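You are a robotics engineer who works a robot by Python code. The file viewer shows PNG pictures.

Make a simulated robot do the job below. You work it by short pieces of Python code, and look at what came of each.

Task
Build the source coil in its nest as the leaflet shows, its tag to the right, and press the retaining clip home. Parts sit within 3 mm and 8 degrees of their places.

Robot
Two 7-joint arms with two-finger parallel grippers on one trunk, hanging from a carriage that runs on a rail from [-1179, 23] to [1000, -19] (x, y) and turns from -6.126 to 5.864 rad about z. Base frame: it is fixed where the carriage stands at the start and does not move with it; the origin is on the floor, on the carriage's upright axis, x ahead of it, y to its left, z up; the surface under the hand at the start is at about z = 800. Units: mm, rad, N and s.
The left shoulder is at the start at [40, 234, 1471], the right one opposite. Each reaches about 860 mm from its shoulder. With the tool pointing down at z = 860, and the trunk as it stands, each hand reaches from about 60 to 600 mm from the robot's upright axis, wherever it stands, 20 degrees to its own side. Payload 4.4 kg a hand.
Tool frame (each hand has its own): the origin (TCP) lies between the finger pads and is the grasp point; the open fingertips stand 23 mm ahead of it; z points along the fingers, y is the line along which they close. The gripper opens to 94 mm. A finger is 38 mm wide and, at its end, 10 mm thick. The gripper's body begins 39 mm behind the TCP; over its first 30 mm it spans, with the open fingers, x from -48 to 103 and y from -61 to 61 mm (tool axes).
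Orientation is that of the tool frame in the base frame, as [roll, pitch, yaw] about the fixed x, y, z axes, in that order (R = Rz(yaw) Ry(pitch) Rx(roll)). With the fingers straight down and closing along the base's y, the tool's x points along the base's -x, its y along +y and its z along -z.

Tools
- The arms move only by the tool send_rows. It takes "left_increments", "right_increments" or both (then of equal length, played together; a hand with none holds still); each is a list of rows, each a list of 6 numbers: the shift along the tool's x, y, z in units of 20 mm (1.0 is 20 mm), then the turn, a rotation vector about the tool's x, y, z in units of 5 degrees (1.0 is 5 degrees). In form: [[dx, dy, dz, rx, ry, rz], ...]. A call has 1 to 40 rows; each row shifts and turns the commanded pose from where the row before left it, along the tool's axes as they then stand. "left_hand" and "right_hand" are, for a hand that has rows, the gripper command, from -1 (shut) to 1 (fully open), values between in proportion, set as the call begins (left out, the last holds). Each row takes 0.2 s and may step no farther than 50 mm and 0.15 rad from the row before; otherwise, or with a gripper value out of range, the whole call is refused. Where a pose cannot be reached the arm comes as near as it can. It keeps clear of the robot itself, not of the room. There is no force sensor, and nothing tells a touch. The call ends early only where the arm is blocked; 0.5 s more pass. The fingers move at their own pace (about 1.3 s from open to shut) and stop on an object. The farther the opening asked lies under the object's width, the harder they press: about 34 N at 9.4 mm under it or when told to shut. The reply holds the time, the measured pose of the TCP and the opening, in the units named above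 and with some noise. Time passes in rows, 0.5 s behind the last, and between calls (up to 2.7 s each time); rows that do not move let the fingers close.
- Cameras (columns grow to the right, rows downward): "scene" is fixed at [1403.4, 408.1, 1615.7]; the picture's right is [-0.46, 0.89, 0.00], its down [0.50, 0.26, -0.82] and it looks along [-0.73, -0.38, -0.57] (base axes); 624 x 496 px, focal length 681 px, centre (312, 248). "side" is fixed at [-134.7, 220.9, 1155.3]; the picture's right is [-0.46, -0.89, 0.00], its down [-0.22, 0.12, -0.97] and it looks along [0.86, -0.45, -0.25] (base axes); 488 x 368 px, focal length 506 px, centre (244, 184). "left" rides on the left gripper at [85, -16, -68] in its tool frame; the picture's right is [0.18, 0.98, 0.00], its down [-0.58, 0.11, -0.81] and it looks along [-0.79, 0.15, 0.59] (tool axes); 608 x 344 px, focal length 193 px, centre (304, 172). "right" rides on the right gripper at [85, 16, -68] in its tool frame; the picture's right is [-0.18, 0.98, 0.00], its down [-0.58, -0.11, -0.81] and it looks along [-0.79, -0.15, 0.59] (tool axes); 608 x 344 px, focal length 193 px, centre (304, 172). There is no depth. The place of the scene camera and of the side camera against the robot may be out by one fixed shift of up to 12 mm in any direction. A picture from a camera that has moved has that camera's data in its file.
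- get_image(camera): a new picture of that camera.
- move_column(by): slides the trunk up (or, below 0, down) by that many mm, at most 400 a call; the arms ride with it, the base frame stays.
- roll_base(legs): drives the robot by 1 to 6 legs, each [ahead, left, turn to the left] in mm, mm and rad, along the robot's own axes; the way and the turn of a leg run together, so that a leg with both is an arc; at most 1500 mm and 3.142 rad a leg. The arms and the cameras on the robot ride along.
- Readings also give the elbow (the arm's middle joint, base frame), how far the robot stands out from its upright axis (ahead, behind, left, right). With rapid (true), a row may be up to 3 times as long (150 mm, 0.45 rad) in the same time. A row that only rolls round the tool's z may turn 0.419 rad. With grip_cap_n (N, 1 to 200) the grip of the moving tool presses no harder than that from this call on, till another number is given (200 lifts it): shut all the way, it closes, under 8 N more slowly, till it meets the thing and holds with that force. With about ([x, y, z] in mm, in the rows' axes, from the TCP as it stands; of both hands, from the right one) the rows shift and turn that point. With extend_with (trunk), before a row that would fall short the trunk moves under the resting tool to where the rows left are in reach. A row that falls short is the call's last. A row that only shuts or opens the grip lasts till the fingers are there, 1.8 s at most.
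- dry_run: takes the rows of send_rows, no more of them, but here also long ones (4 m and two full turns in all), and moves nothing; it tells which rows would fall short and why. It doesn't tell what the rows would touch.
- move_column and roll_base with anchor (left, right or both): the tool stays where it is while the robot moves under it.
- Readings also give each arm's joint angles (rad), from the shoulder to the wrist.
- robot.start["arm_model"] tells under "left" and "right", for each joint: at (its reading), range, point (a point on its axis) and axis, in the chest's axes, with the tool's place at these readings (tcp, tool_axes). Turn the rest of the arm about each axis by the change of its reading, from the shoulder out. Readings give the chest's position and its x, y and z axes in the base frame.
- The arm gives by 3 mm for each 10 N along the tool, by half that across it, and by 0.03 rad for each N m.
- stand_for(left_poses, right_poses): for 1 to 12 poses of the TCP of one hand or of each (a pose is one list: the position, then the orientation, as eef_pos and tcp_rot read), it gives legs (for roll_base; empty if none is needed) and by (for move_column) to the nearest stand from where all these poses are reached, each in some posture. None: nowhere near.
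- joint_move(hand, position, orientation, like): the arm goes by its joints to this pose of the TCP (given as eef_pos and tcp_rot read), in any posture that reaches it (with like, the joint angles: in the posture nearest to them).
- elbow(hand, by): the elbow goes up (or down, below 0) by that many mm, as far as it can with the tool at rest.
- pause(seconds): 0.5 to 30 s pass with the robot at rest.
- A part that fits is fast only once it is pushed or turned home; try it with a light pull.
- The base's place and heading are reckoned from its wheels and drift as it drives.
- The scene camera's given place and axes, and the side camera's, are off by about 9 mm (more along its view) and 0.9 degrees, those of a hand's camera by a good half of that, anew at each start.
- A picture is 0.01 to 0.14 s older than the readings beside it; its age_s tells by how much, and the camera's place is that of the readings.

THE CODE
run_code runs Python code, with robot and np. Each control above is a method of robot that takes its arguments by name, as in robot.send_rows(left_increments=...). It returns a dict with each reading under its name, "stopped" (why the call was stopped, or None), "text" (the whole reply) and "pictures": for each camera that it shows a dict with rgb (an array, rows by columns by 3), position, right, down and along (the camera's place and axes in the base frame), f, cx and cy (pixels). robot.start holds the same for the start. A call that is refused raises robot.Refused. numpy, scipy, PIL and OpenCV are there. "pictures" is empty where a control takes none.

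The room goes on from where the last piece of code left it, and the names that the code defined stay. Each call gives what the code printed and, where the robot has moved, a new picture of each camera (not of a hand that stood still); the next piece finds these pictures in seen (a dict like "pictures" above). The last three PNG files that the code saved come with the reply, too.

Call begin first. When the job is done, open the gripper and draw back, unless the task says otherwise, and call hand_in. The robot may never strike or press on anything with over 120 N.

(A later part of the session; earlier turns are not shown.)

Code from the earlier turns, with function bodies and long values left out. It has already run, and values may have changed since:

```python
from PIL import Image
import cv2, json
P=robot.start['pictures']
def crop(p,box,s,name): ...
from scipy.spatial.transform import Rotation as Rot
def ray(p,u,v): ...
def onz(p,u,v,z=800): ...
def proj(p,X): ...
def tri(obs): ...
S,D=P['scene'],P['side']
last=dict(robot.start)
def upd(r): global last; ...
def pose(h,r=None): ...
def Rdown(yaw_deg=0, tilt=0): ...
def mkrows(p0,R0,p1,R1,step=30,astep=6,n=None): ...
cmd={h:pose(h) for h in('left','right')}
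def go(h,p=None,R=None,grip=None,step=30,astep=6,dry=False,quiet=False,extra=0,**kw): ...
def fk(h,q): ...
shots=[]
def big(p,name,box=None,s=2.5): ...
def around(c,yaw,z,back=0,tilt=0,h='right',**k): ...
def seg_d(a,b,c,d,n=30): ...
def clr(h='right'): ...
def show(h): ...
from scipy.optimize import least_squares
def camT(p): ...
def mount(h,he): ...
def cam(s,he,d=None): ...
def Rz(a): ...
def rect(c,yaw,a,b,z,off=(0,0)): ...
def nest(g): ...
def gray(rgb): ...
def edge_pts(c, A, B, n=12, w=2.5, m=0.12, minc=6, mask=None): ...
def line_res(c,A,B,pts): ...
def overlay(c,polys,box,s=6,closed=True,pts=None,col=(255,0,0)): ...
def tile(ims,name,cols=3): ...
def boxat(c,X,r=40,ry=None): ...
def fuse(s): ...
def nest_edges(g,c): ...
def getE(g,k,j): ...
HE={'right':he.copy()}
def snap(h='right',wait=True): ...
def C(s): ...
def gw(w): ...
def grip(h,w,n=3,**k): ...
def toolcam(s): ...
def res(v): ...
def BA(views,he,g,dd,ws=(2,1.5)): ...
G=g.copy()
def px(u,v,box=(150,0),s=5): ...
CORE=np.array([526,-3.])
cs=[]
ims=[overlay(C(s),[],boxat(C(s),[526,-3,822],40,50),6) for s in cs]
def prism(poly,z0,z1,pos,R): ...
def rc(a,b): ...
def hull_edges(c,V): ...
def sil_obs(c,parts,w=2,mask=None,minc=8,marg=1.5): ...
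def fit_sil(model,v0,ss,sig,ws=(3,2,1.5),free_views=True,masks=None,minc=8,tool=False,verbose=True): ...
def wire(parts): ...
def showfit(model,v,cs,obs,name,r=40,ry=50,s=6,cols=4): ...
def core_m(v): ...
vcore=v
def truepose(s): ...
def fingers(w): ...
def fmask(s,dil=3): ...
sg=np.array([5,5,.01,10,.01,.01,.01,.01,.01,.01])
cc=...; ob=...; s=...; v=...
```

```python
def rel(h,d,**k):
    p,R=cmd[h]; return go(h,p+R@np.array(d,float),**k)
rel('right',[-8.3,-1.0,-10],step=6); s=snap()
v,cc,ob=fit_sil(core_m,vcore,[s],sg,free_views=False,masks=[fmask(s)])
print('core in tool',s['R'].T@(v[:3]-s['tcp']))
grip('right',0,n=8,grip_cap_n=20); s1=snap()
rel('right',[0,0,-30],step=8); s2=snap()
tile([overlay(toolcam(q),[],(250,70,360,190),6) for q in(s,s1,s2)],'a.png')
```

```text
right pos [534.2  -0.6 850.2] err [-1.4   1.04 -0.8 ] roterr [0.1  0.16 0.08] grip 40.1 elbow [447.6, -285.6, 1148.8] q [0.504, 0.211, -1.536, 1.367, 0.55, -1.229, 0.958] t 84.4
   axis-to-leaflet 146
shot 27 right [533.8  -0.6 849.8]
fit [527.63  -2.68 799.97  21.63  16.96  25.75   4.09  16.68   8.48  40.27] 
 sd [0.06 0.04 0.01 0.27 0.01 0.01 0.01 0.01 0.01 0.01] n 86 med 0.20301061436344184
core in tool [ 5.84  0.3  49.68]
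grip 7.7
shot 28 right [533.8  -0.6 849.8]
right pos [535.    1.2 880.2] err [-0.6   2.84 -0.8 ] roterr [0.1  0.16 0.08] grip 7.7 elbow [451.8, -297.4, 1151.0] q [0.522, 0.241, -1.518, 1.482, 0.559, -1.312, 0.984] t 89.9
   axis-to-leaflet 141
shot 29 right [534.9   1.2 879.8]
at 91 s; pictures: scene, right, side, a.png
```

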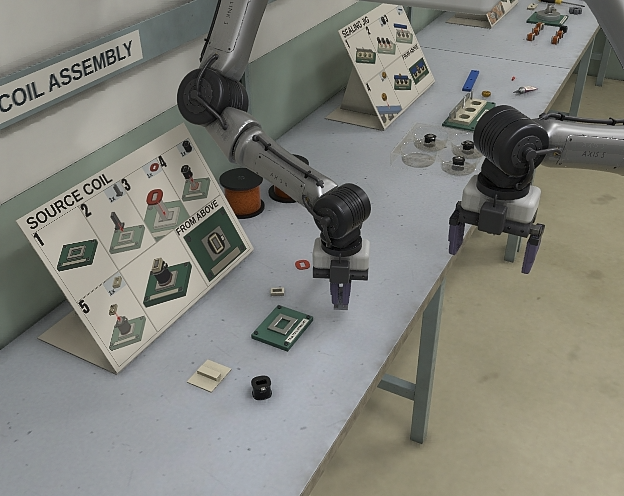

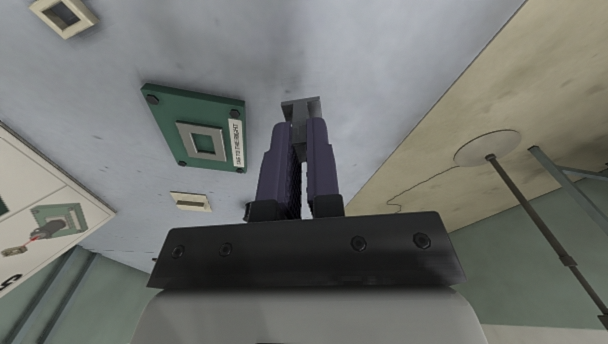

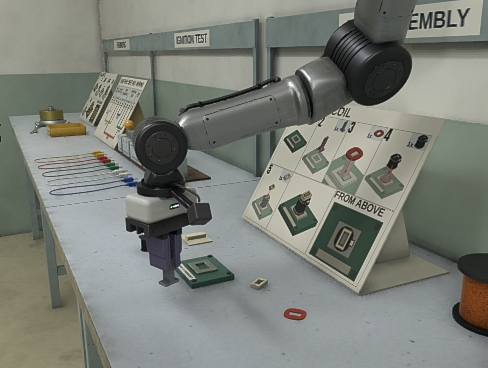

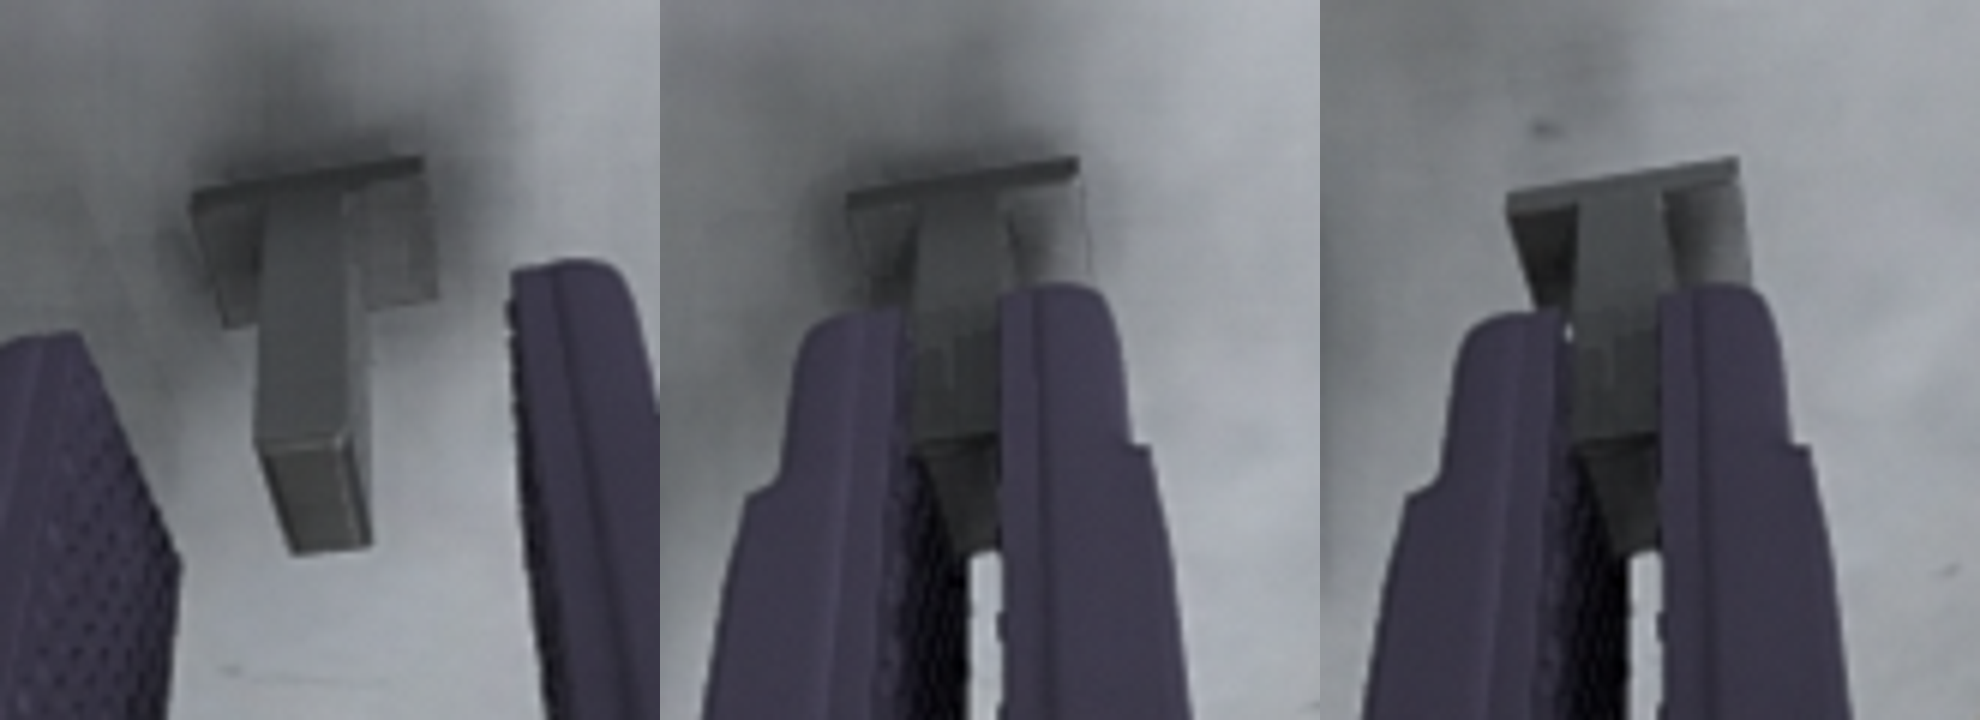

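```python
FLIP=np.diag([-1.,1,-1])
def core_t(v):
    x,y,z,yaw,rx,ry=v;R=Rot.from_euler('xyz',[rx,ry,yaw],degrees=True).as_matrix()@FLIP;pos=np.array([x,y,z]);a,b,h,pa,pb,H=vcore[4:]
    return [prism(rc(a,b),0,h,pos,R),prism(rc(pa,pb),h,H,pos,R)]
vt,cc,ob=fit_sil(core_t,[5.8,.3,49.7,0,0,0],[shots[27]],[3,3,3,3,.1,.1],free_views=False,tool=True,masks=[fmask(shots[27])])
vt2,cc,ob=fit_sil(core_t,vt,[shots[29]],[3,3,.2,3,.1,.1],ws=(2,1.5),free_views=False,tool=True,masks=[fmask(shots[29])])
def addmask(m,c,parts,dil=7):
    k=np.zeros_like(m)
    for V in parts: cv2.fillPoly(k,[np.round(hull_edges(c,V)[1]-.5).astype(np.int32)],1)
    return m|cv2.dilate(k,np.ones((dil,dil),np.uint8))
def loc(s,held=(),world=(),ws=(3,2,1.5),skip=()):
    m=fmask(s,5) if s['cam']=='right' else MASKL
    m=addmask(m,toolcam(s),held); d=np.zeros(6); he=HE[s['cam']]
    m=addmask(m,cam(s,he,d),world)
    for w in ws:
        c=cam(s,he,d)
        obs=[(A,B,edge_pts(c,A,B,n=12,w=w,mask=m,minc=15)) for k,j,A,B in nest_edges(G,c) if k not in skip]
        obs=[o for o in obs if len(o[2])]
        def res(d):
            c=cam(s,he,d); return np.concatenate([line_res(c,A,B,p)/.3 for A,B,p in obs]+[d[:3]/.7,d[3:]/.08])
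        f=least_squares(res,d,loss='soft_l1'); d=f.x
    s['d']=d; print('loc',d,'n',len(f.fun)-6,'med %.2f'%(np.median(np.abs(f.fun[:-6]))*.3))
    return truepose(s)
def nestwire():
    n=nest(G); return list(n.values())+[rect(G[:2],G[2],G[13],G[14],G[4])]
YN=G[2]
Rt=Rdown(90+YN); tgt=np.array([G[0],G[1],G[3]])
go('right',tgt+[0,0,25]-Rt@vt2[:3],Rt,step=15,astep=5)
s=snap(); p,R=loc(s,core_t(vt2)); print('foot',p+R@vt2[:3]-tgt,np.degrees(Rot.from_matrix(R@Rt.T).as_rotvec()))
c=C(s); Image.fromarray(overlay(c,nestwire()+wire([V@R.T+p for V in core_t(vt2)]),(200,20,410,170),6)).save('a.png')
```

```text
fit [ 6.65  0.63 48.62 -0.35 -0.18 -0.07] 
 sd [0.17 0.06 0.23 0.24 0.12 0.13] n 89 med 0.1399163118459646
fit [ 6.4   0.03 48.64 -0.06 -0.18 -0.07] 
 sd [0.13 0.06 0.18 0.38 0.1  0.1 ] n 36 med 0.0730735110555413
right pos [599.1 -80.9 882.5] err [-0.38 -0.46 -0.23] roterr [ 0.11 -0.04 -0.22] grip 7.7 elbow [520.3, -347.1, 1218.5] q [0.806, 0.372, -1.798, 1.457, 0.827, -1.07, -0.176] t 93.8
   axis-to-leaflet 168
shot 30 right [599.8 -81.9 881.9]
loc [-0.04  0.44 -0.23  0.04  0.06  0.02] n 84 med 0.14
foot [-0.11 -0.99 23.6 ] [ 0.2   0.06 -0.21]
at 94 s; pictures: scene, right, side, a.png
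```

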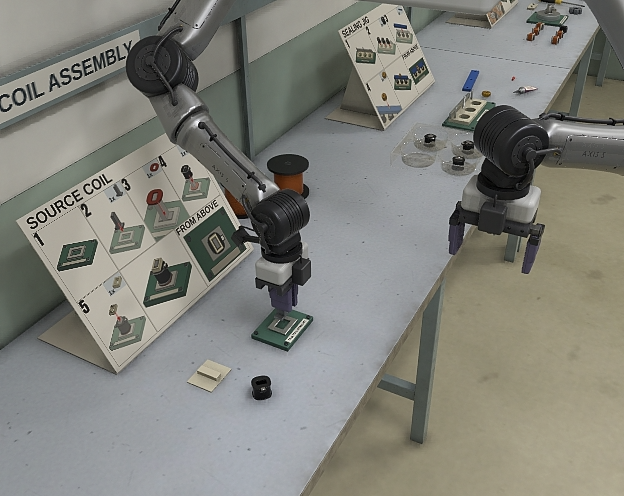

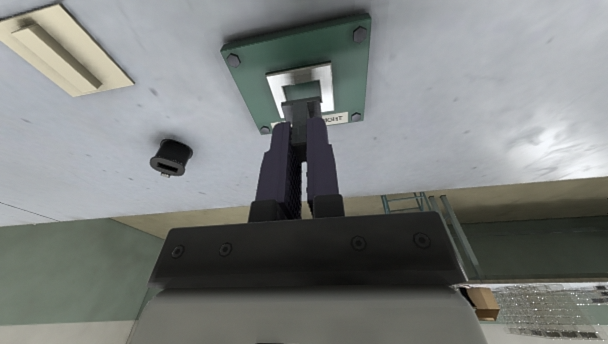

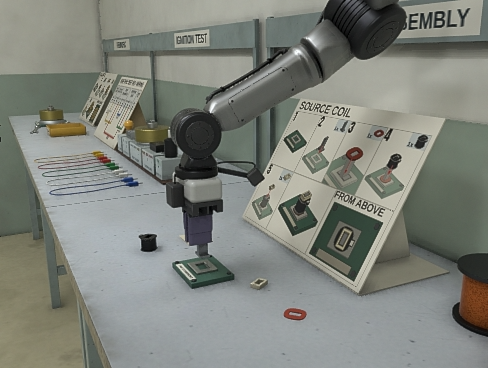

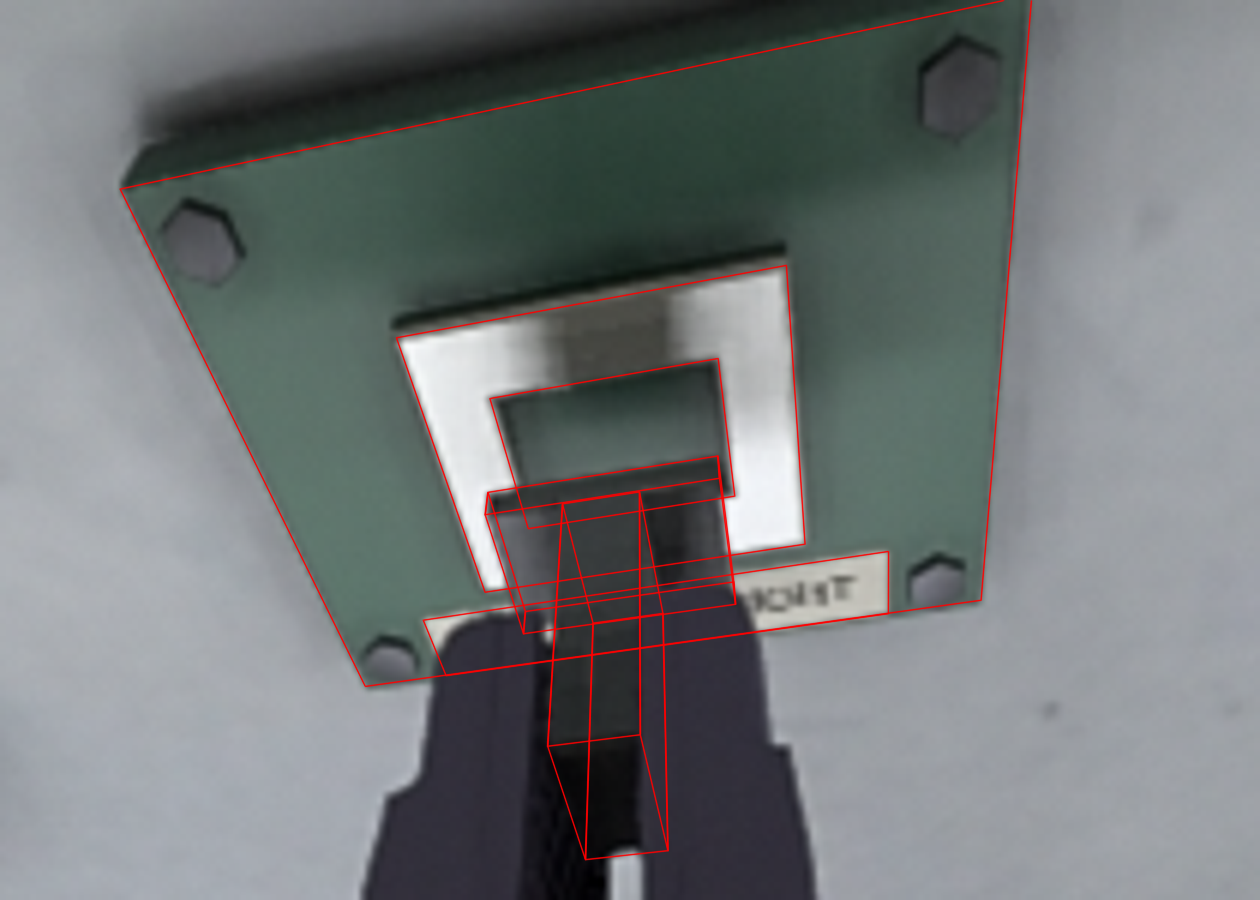

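```python
def servo(h,pt,target,held=(),world=(),gain=1.0,step=4,skip=()):
    # pt: point in tool frame ; target: world point. Uses last located shot, moves, relocates
    s=[q for q in shots if q['cam']==h][-1]; p,R=truepose(s); e=np.array(target)-(p+R@pt)
    go(h,cmd[h][0]+e*[gain,gain,1],step=step,quiet=True)
    s=snap(h); p,R=loc(s,held,world,skip=skip); print('  off',p+R@pt-target,'rot',np.degrees(Rot.from_matrix(R@cmd[h][1].T).as_rotvec()),'cmd-true',cmd[h][0]-p)
    return s,p,R
for z in(12,7):
    s,p,R=servo('right',vt2[:3],tgt+[0,0,z],core_t(vt2))
c=C(s); tile([overlay(c,nestwire()+wire([V@R.T+p for V in core_t(vt2)]),(250,60,360,150),8),overlay(c,[],(250,60,360,150),8)],'a.png',2)
```

```text
shot 31 right [599.9 -78.5 870.5]
loc [ 0.13 -0.25 -0.01  0.04  0.1   0.02] n 81 med 0.16
  off [0.08 1.48 0.36] rot [ 0.15  0.07 -0.21] cmd-true [-0.06 -0.36  1.03]
shot 32 right [598.9 -78.5 865.5]
loc [ 0.06 -1.05 -0.58  0.02  0.15  0.05] n 76 med 0.14
  off [-0.79  0.7   0.03] rot [ 0.15  0.12 -0.21] cmd-true [ 0.69 -1.06  1.  ]
at 97 s; pictures: scene, right, side, a.png
```

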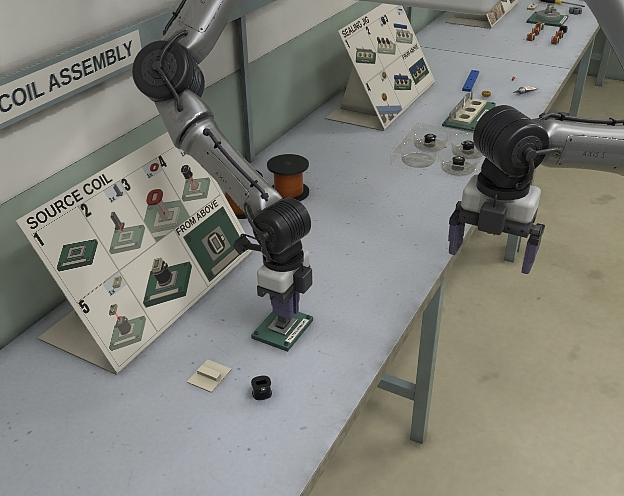

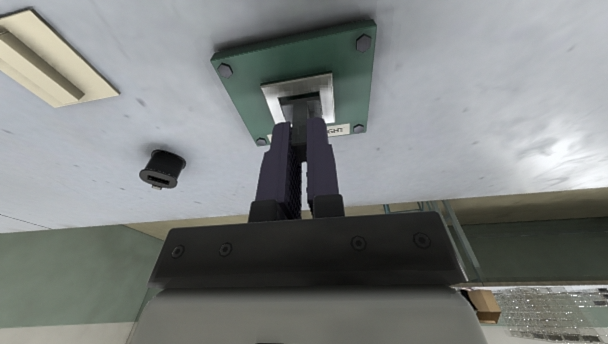

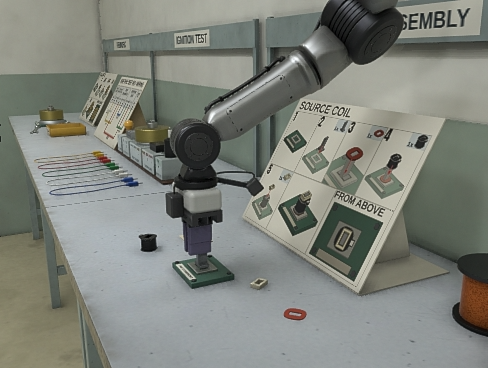

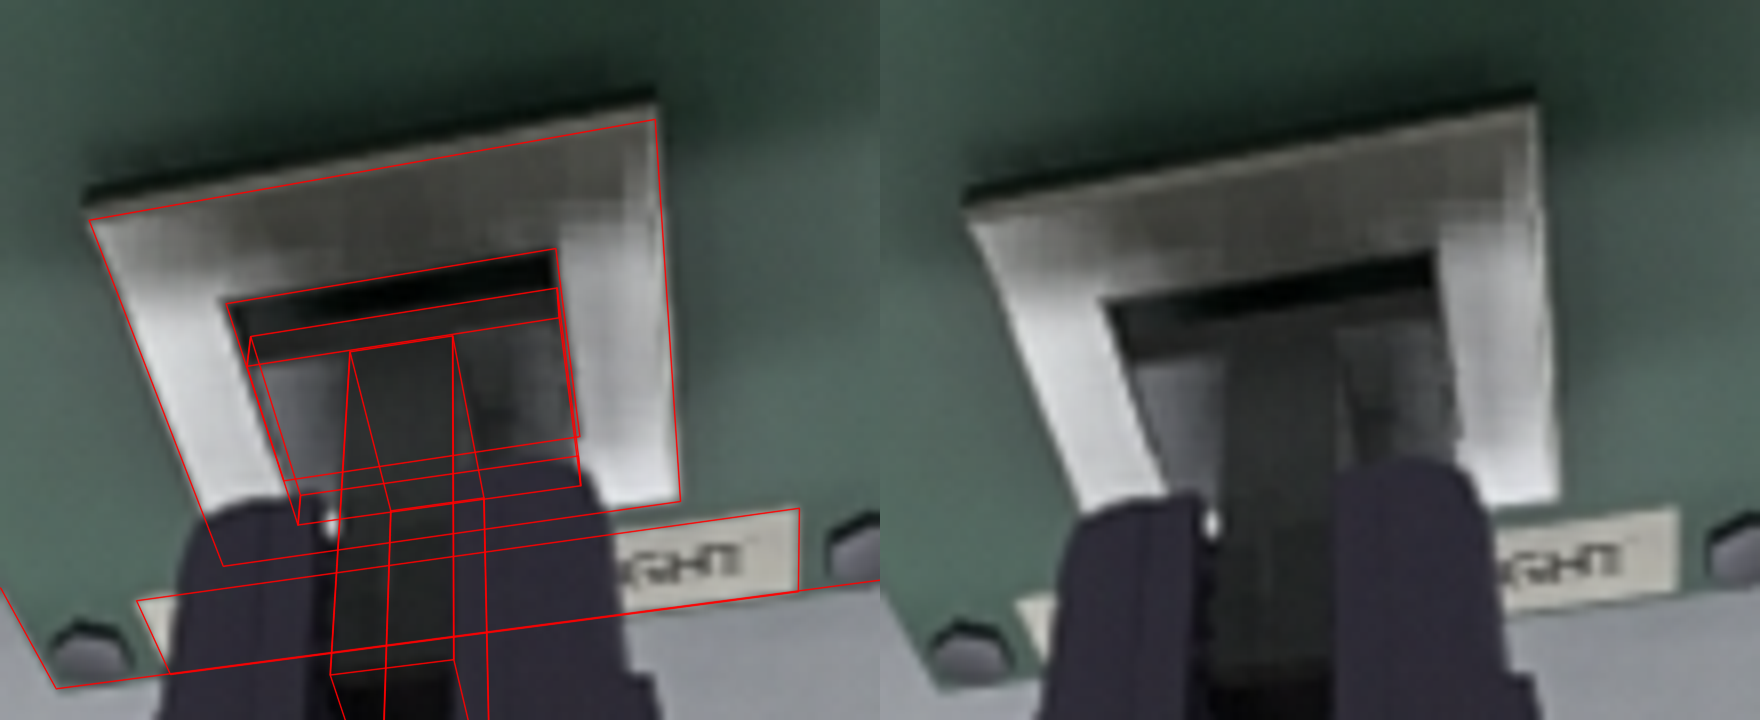

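```python
for z in(5.5,2.5):
    s,p,R=servo('right',vt2[:3],tgt+[0,0,z],core_t(vt2),gain=.8,step=2)
c=C(s); tile([overlay(c,nestwire()+wire([V@R.T+p for V in core_t(vt2)]),(250,60,360,150),8),overlay(c,[],(250,60,360,150),8)],'a.png',2)
```

```text
shot 33 right [599.1 -80.6 863.9]
loc [ 0.03 -0.2   0.25  0.01  0.07  0.24] n 63 med 0.14
  off [-0.29 -0.01 -0.01] rot [ 0.17  0.06 -0.14] cmd-true [ 0.88 -0.89  1.01]
shot 34 right [599.2 -80.6 861.4]
loc [ 0.79 -0.41 -1.15 -0.01  0.07  0.05] n 62 med 0.11
  off [ 0.19 -0.31 -0.38] rot [ 0.35  0.08 -0.16] cmd-true [ 0.61 -0.43  1.37]
at 100 s; pictures: scene, right, side, a.png
```

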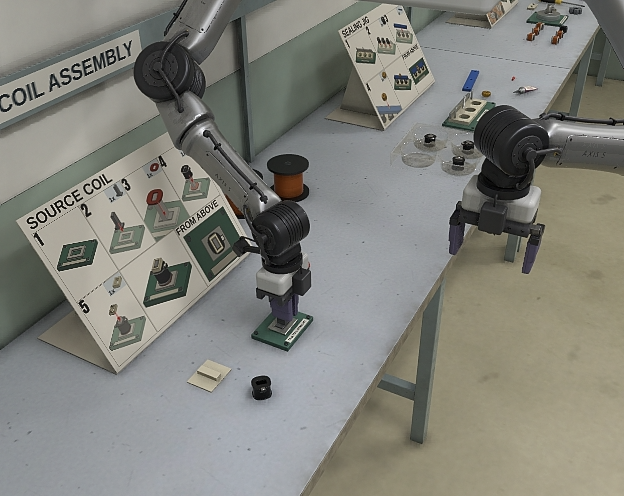

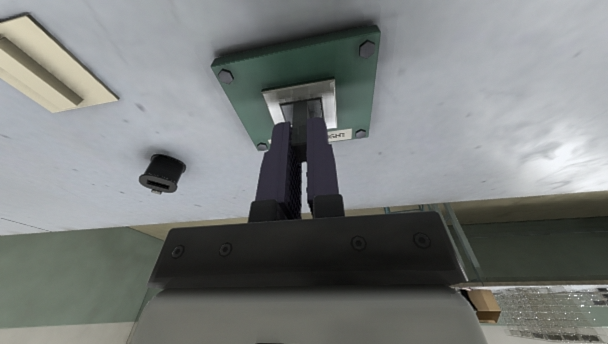

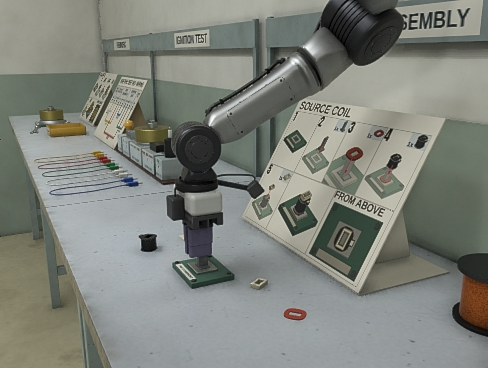

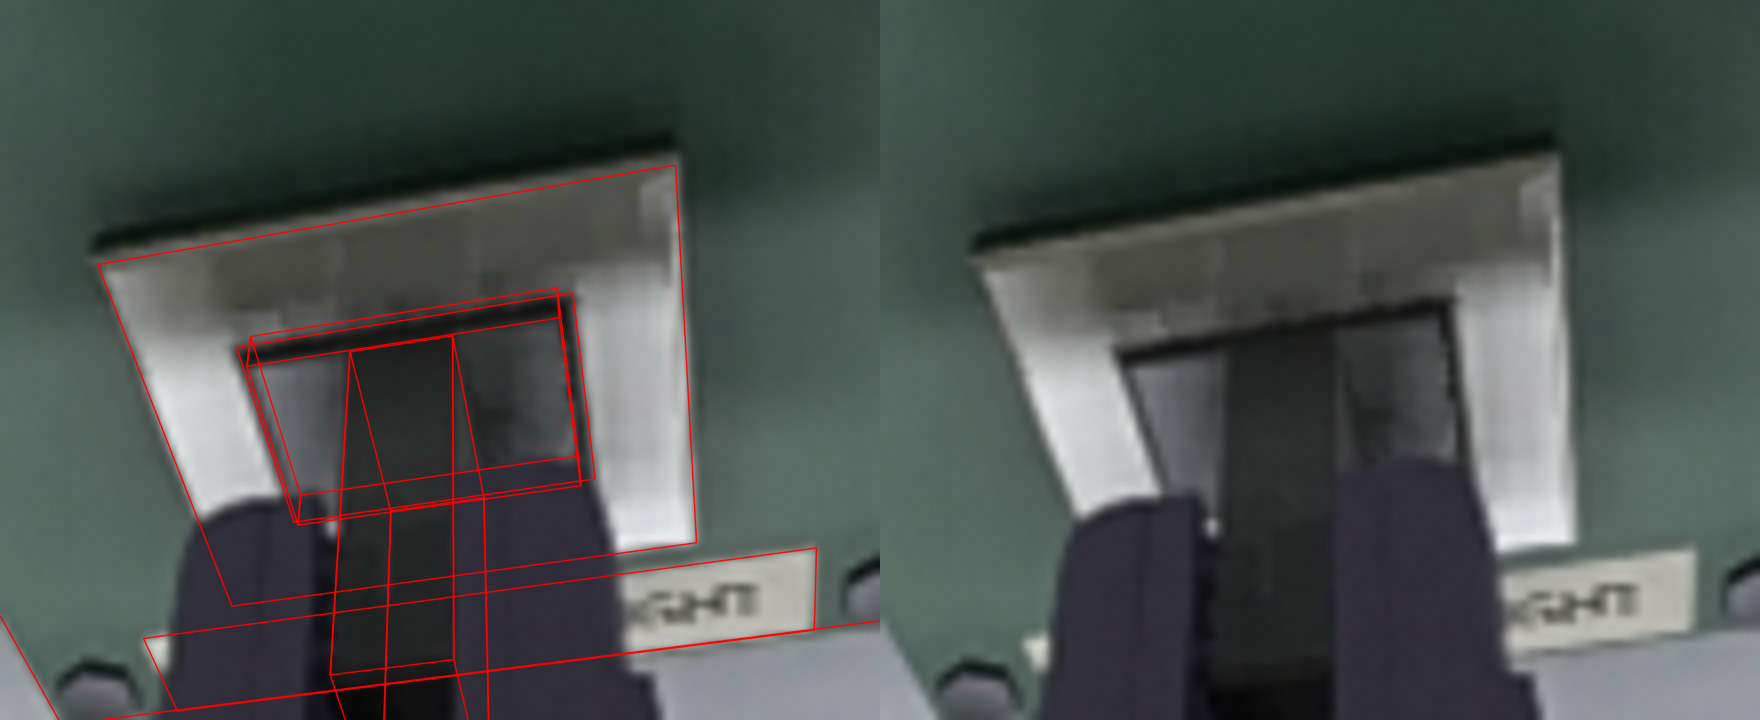

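```python
s,p,R=servo('right',vt2[:3],tgt+[0,0,-1.0],core_t(vt2),gain=.3,step=1.5)
grip('right',14,n=4); grip('right',60,n=4)
rel('right',[0,0,-22],step=8)
s=snap()
vc=vcore.copy(); vc[:4]=[G[0],G[1],G[3],90+YN]
loc(s,world=core_m(vc))
v,cc,ob=fit_sil(core_m,vc,[s],[2,2,2,5,.01,.01,.01,.01,.01,.01],ws=(2,1.5),free_views=False,masks=[fmask(s)])
tile([overlay(cc[0],wire(core_m(vc))+nestwire(),(250,50,360,170),7),overlay(cc[0],[],(250,50,360,170),7)],'a.png',2)
```

```text
shot 35 right [599.1 -79.6 859.8]
loc [ 0.88 -0.62 -0.62 -0.    0.05  0.19] n 63 med 0.16
  off [ 0.33 -0.37  2.07] rot [ 0.08  0.31 -0.12] cmd-true [ 0.22 -0.51 -0.66]
grip 13.9
grip 59.8
right pos [601.4 -81.9 879.3] err [ 1.09 -0.52 -0.84] roterr [0.17 0.15 0.24] grip 59.8 elbow [519.9, -345.3, 1214.3] q [0.801, 0.368, -1.791, 1.442, 0.833, -1.068, -0.199] t 105.6
   axis-to-leaflet 167
shot 36 right [601.5 -81.8 879.2]
loc [ 0.07  0.31 -0.61 -0.01  0.08  0.01] n 88 med 0.12
fit [600.39 -84.49 807.61  89.32  16.96  25.75   4.09  16.68   8.48  40.26] 
 sd [0.09 0.31 0.49 0.31 0.01 0.01 0.01 0.01 0.01 0.01] n 69 med 0.18044371886850274
at 106 s; pictures: scene, right, side, a.png
```

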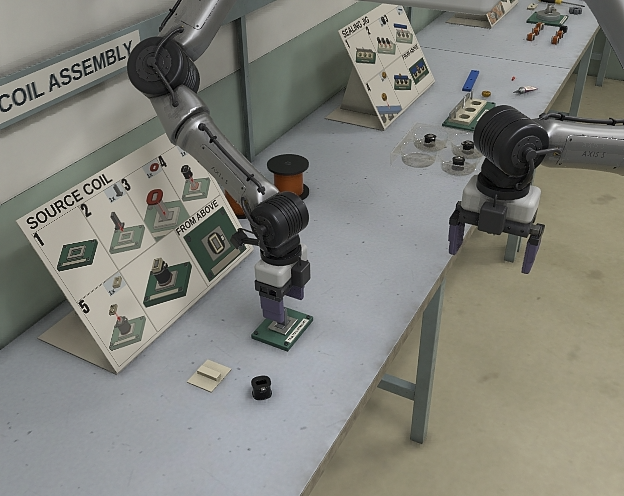

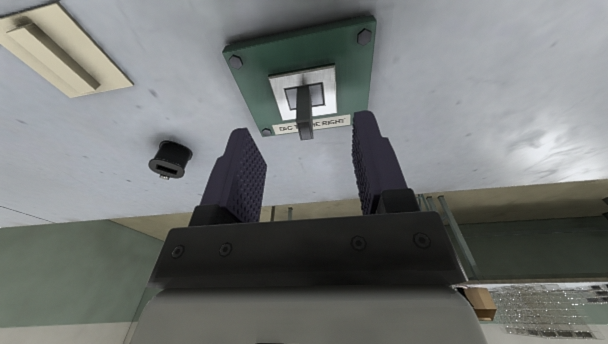

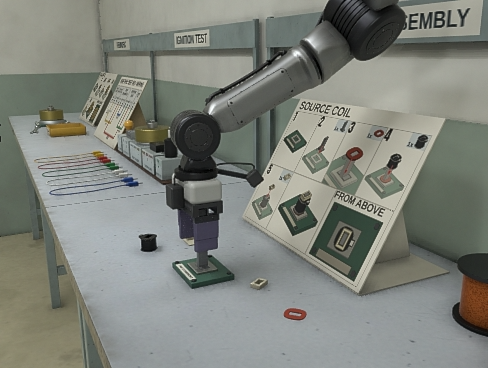

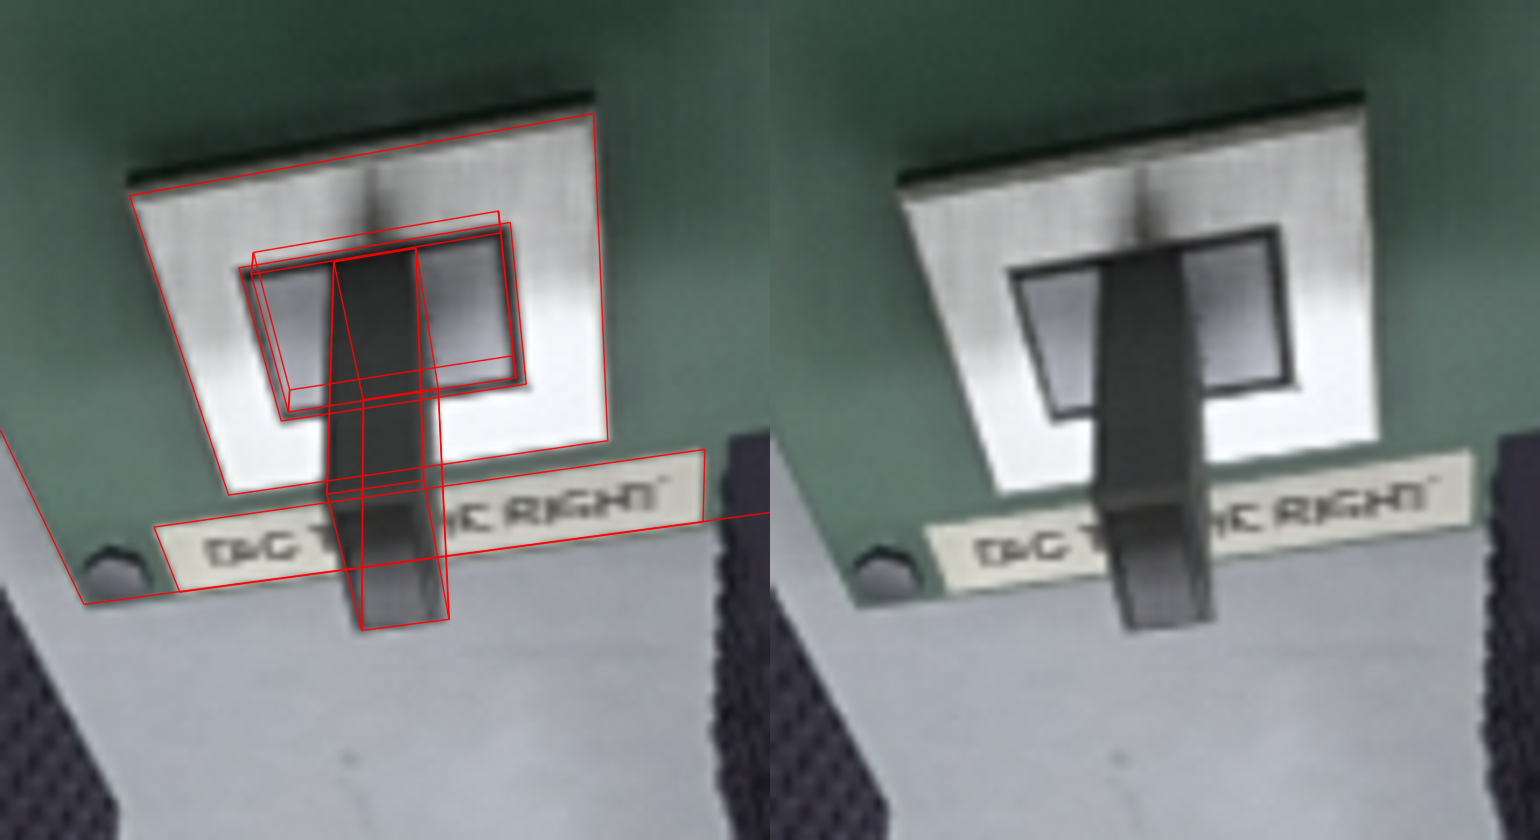

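```python
NC=np.array(G[:2]); ss=[shots[36]]
go('right',[NC[0],NC[1],895],grip=1)
for yaw in(45,0):
    around(NC,yaw,892,0); s=snap(); loc(s,world=core_m(vc)); ss.append(s)
def post_m(v):
    x,y,yaw,H=v; return [prism(rc(vcore[7],vcore[8]),6,H,np.array([x,y,G[3]]),Rz(yaw))]
vp,cc,ob=fit_sil(post_m,[G[0],G[1],90+YN,40.3],ss,[2,2,5,1],ws=(2,1.5),free_views=False,masks=[addmask(fmask(s),C(s),core_m(vc)[:1],5) for s in ss])
showfit(post_m,vp,cc,ob,'a.png')
W0=np.array([409,-145.]); ws_=[]
go('right',[520,-110,895],Rdown(0))
for yaw in(-45,0,45):
    around(W0,yaw,870,-15); ws_.append(snap())
tile([overlay(C(s),[],boxat(C(s),[409,-145,800],40,40),7) for s in ws_],'b.png')
```

```text
right pos [600.1 -86.8 893.3] err [ 0.79  0.03 -1.7 ] roterr [0.17 0.15 0.24] grip 93.8 elbow [523.2, -353.6, 1224.7] q [0.817, 0.398, -1.785, 1.501, 0.834, -1.094, -0.187] t 107.2
   axis-to-leaflet 168
right pos [598.1 -86.2 890.5] err [-1.21  0.63 -1.5 ] roterr [-0.06  0.11  0.01] grip 93.8 elbow [490.2, -359.7, 1198.4] q [0.686, 0.408, -1.595, 1.496, 0.742, -1.189, 0.482] t 109.1
   axis-to-leaflet 147
shot 37 right [598.3 -86.5 890.6]
loc [ 0.41 -0.37  0.02 -0.04 -0.01  0.03] n 65 med 0.06
right pos [598.4 -86.8 891.3] err [-0.91  0.03 -0.7 ] roterr [-0.03  0.4  -0.21] grip 93.8 elbow [461.1, -359.1, 1173.1] q [0.562, 0.401, -1.405, 1.492, 0.658, -1.271, 1.159] t 111.9
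   axis-to-leaflet 127
shot 38 right [598.3 -86.7 891.3]
loc [ 0.91 -0.44 -0.5   0.02 -0.1   0.01] n 109 med 0.13
fit [599.67 -87.2   87.96  40.79] 
 sd [0.06 0.06 0.42 0.11] n 101 med 0.2112227179737694
right pos [ 521.9 -109.3  894.1] err [ 1.9  0.7 -0.9] roterr [-0.03  0.29 -0.21] grip 93.8 elbow [419.5, -400.7, 1167.4] q [0.459, 0.524, -1.452, 1.719, 0.543, -1.295, 1.292] t 113.6
   axis-to-leaflet 108
STOPPED stopped in row 8 (right hand): the arm was blocked; the commanded pose is now the measured one
time: 116.5
left_eef_pos: [578.9, 257.1, 1077.7]
left_tcp_rot: [3.141, 0.001, 3.14]
left_grip_width: 93.9
left_joint angles: [0.134, 0.724, -0.522, 2.152, 0.712, -1.803, 0.768]
left_elbow: [333.4, 466.9, 1187.5]
right_eef_pos: [432.5, -134.1, 868.0]
right_tcp_rot: [3.133, -0.002, 2.449]
right_grip_width: 93.8
right_joint angles: [0.152, 0.583, -1.293, 1.805, 0.311, -1.281, 1.93]
right_elbow: [323.5, -419.3, 1147.9]
right joints allow a turn about the tool's z of: [2.094, -5.934]
trunk travel left (down, up): [-610.0, 160.0]
robot x, y, heading: [226.3, -3.1, -0.002]
stands out: [406.0, 94.0, 552.0, 490.0]
chest position: [227.5, -4.6, 1473.7]
chest axes: [[1.0, -0.0017, -0.0001], [0.0017, 1.0, -0.0003], [0.0001, 0.0003, 1.0]]
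stopped in row 8 (right hand): the arm was blocked; the commanded pose is now the measured one
right pos [ 432.5 -134.1  868. ] err [0. 0. 0.] roterr [0. 0. 0.] grip 93.8 elbow [323.5, -419.3, 1147.9] q [0.152, 0.583, -1.293, 1.805, 0.311, -1.281, 1.93] t 116.5
   axis-to-leaflet 95
shot 39 right [ 432.7 -133.7  868. ]
right pos [ 421.8 -139.4  869.8] err [-2.2  5.6 -0.2] roterr [0.32 0.34 0.15] grip 93.8 elbow [363.6, -436.8, 1168.1] q [0.302, 0.635, -1.515, 1.833, 0.361, -1.232, 1.398] t 118.8
   axis-to-leaflet 90
shot 40 right [ 422.  -139.5  869.6]
right pos [ 420.3 -135.7  869.5] err [ 0.69 -1.31 -0.5 ] roterr [0.02 0.11 0.41] grip 93.8 elbow [414.3, -423.5, 1182.4] q [0.483, 0.602, -1.765, 1.827, 0.398, -1.182, 0.791] t 121.6
   axis-to-leaflet 101
shot 41 right [ 420.4 -135.7  869.5]
at 122 s; pictures: scene, right, side, a.png, b.png
```

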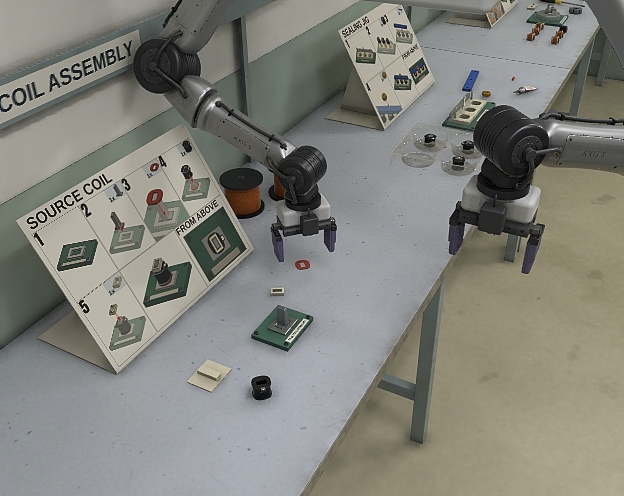

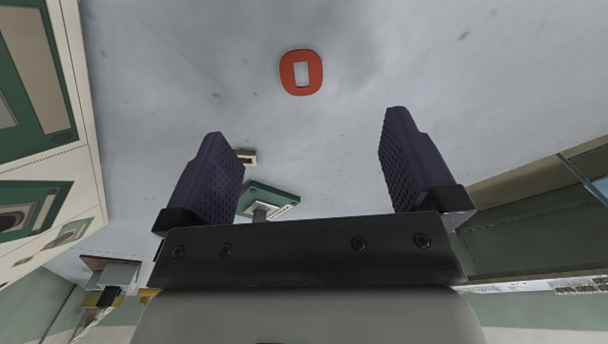

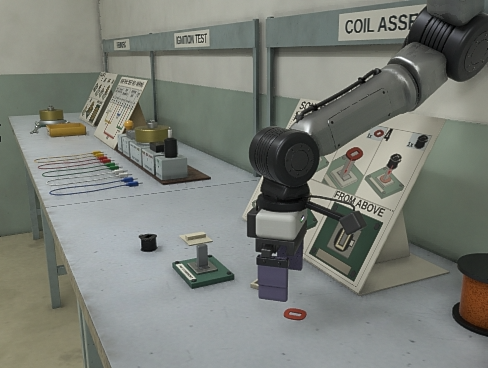

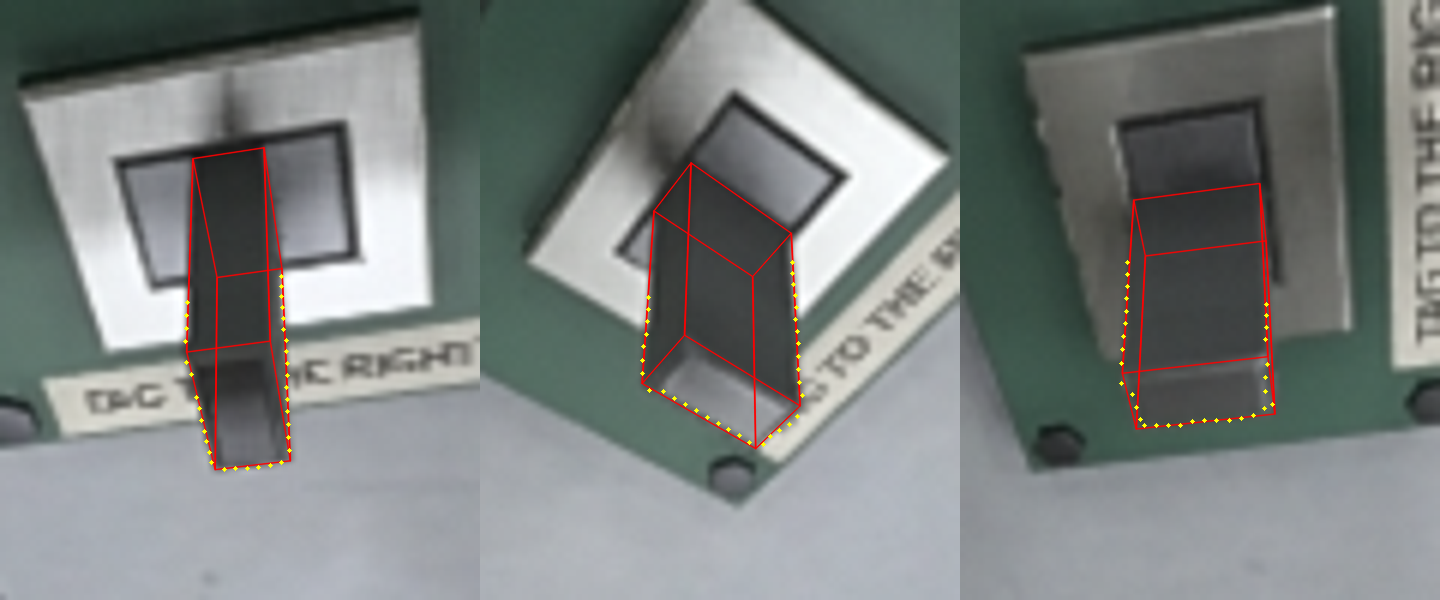

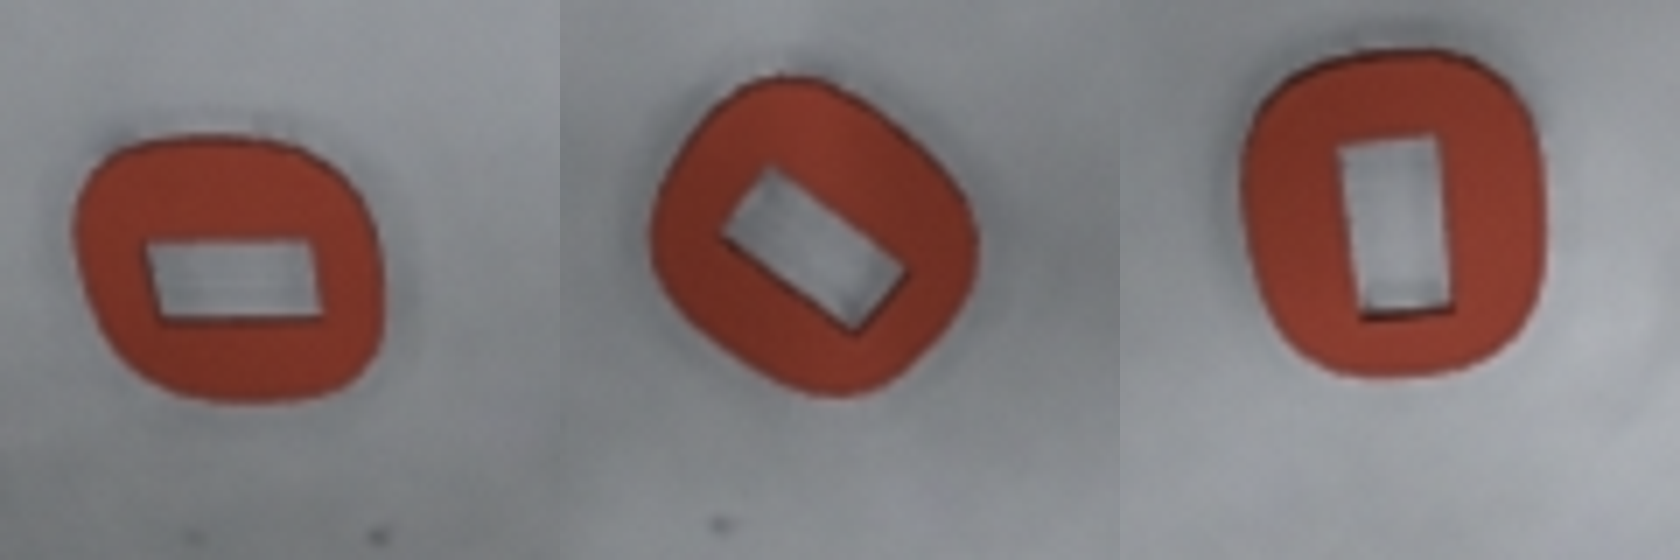

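```python
print(last['text'])
a=P['scene']['rgb'].astype(int);b=seen['scene']['rgb'].astype(int)
d=np.clip(np.abs(a-b)*3,0,255).astype(np.uint8)
tile([cv2.resize(x.astype(np.uint8)[:400,:400],None,fx=2.2,fy=2.2,interpolation=cv2.INTER_CUBIC) for x in(b,d)],'a.png',2)
print('table back edge',onz(C(6),1400/2.5,517/2.5),onz(C(6),100/2.5,583/2.5),onz(C(7),30,68),onz(C(7),500,78))
print('sign left-bottom',tri([(S,2,125),(D,340,42)]))
big(shots[7],'b.png')
```

```text
time: 122.2
left_eef_pos: [578.3, 257.7, 1078.3]
left_tcp_rot: [3.141, 0.0, 3.139]
left_grip_width: 93.9
left_joint angles: [0.134, 0.724, -0.522, 2.154, 0.712, -1.805, 0.768]
left_elbow: [330.2, 465.7, 1187.4]
right_eef_pos: [420.4, -135.7, 869.5]
right_tcp_rot: [3.141, 0.0, -2.351]
right_grip_width: 93.8
right_joint angles: [0.483, 0.602, -1.765, 1.827, 0.4, -1.182, 0.792]
right_elbow: [414.3, -423.5, 1182.4]
trunk travel left (down, up): [-610.0, 160.0]
robot x, y, heading: [226.4, -3.1, -0.002]
stands out: [406.0, 94.0, 553.0, 492.0]
chest position: [227.0, -4.1, 1472.9]
chest axes: [[1.0, -0.0014, 0.0], [0.0014, 1.0, 0.0], [0.0, 0.0, 1.0]]
table back edge [1116.01 -521.28  800.  ] [-333.83 -476.71  800.  ] [ 188.62 -269.91  800.  ] [1017.4  -511.47  800.  ]
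sign left-bottom (array([ 753.09, -471.7 , 1175.42]), [4.456584364262912, 4.456584364262295])
at 122 s; pictures: a.png, b.png
```

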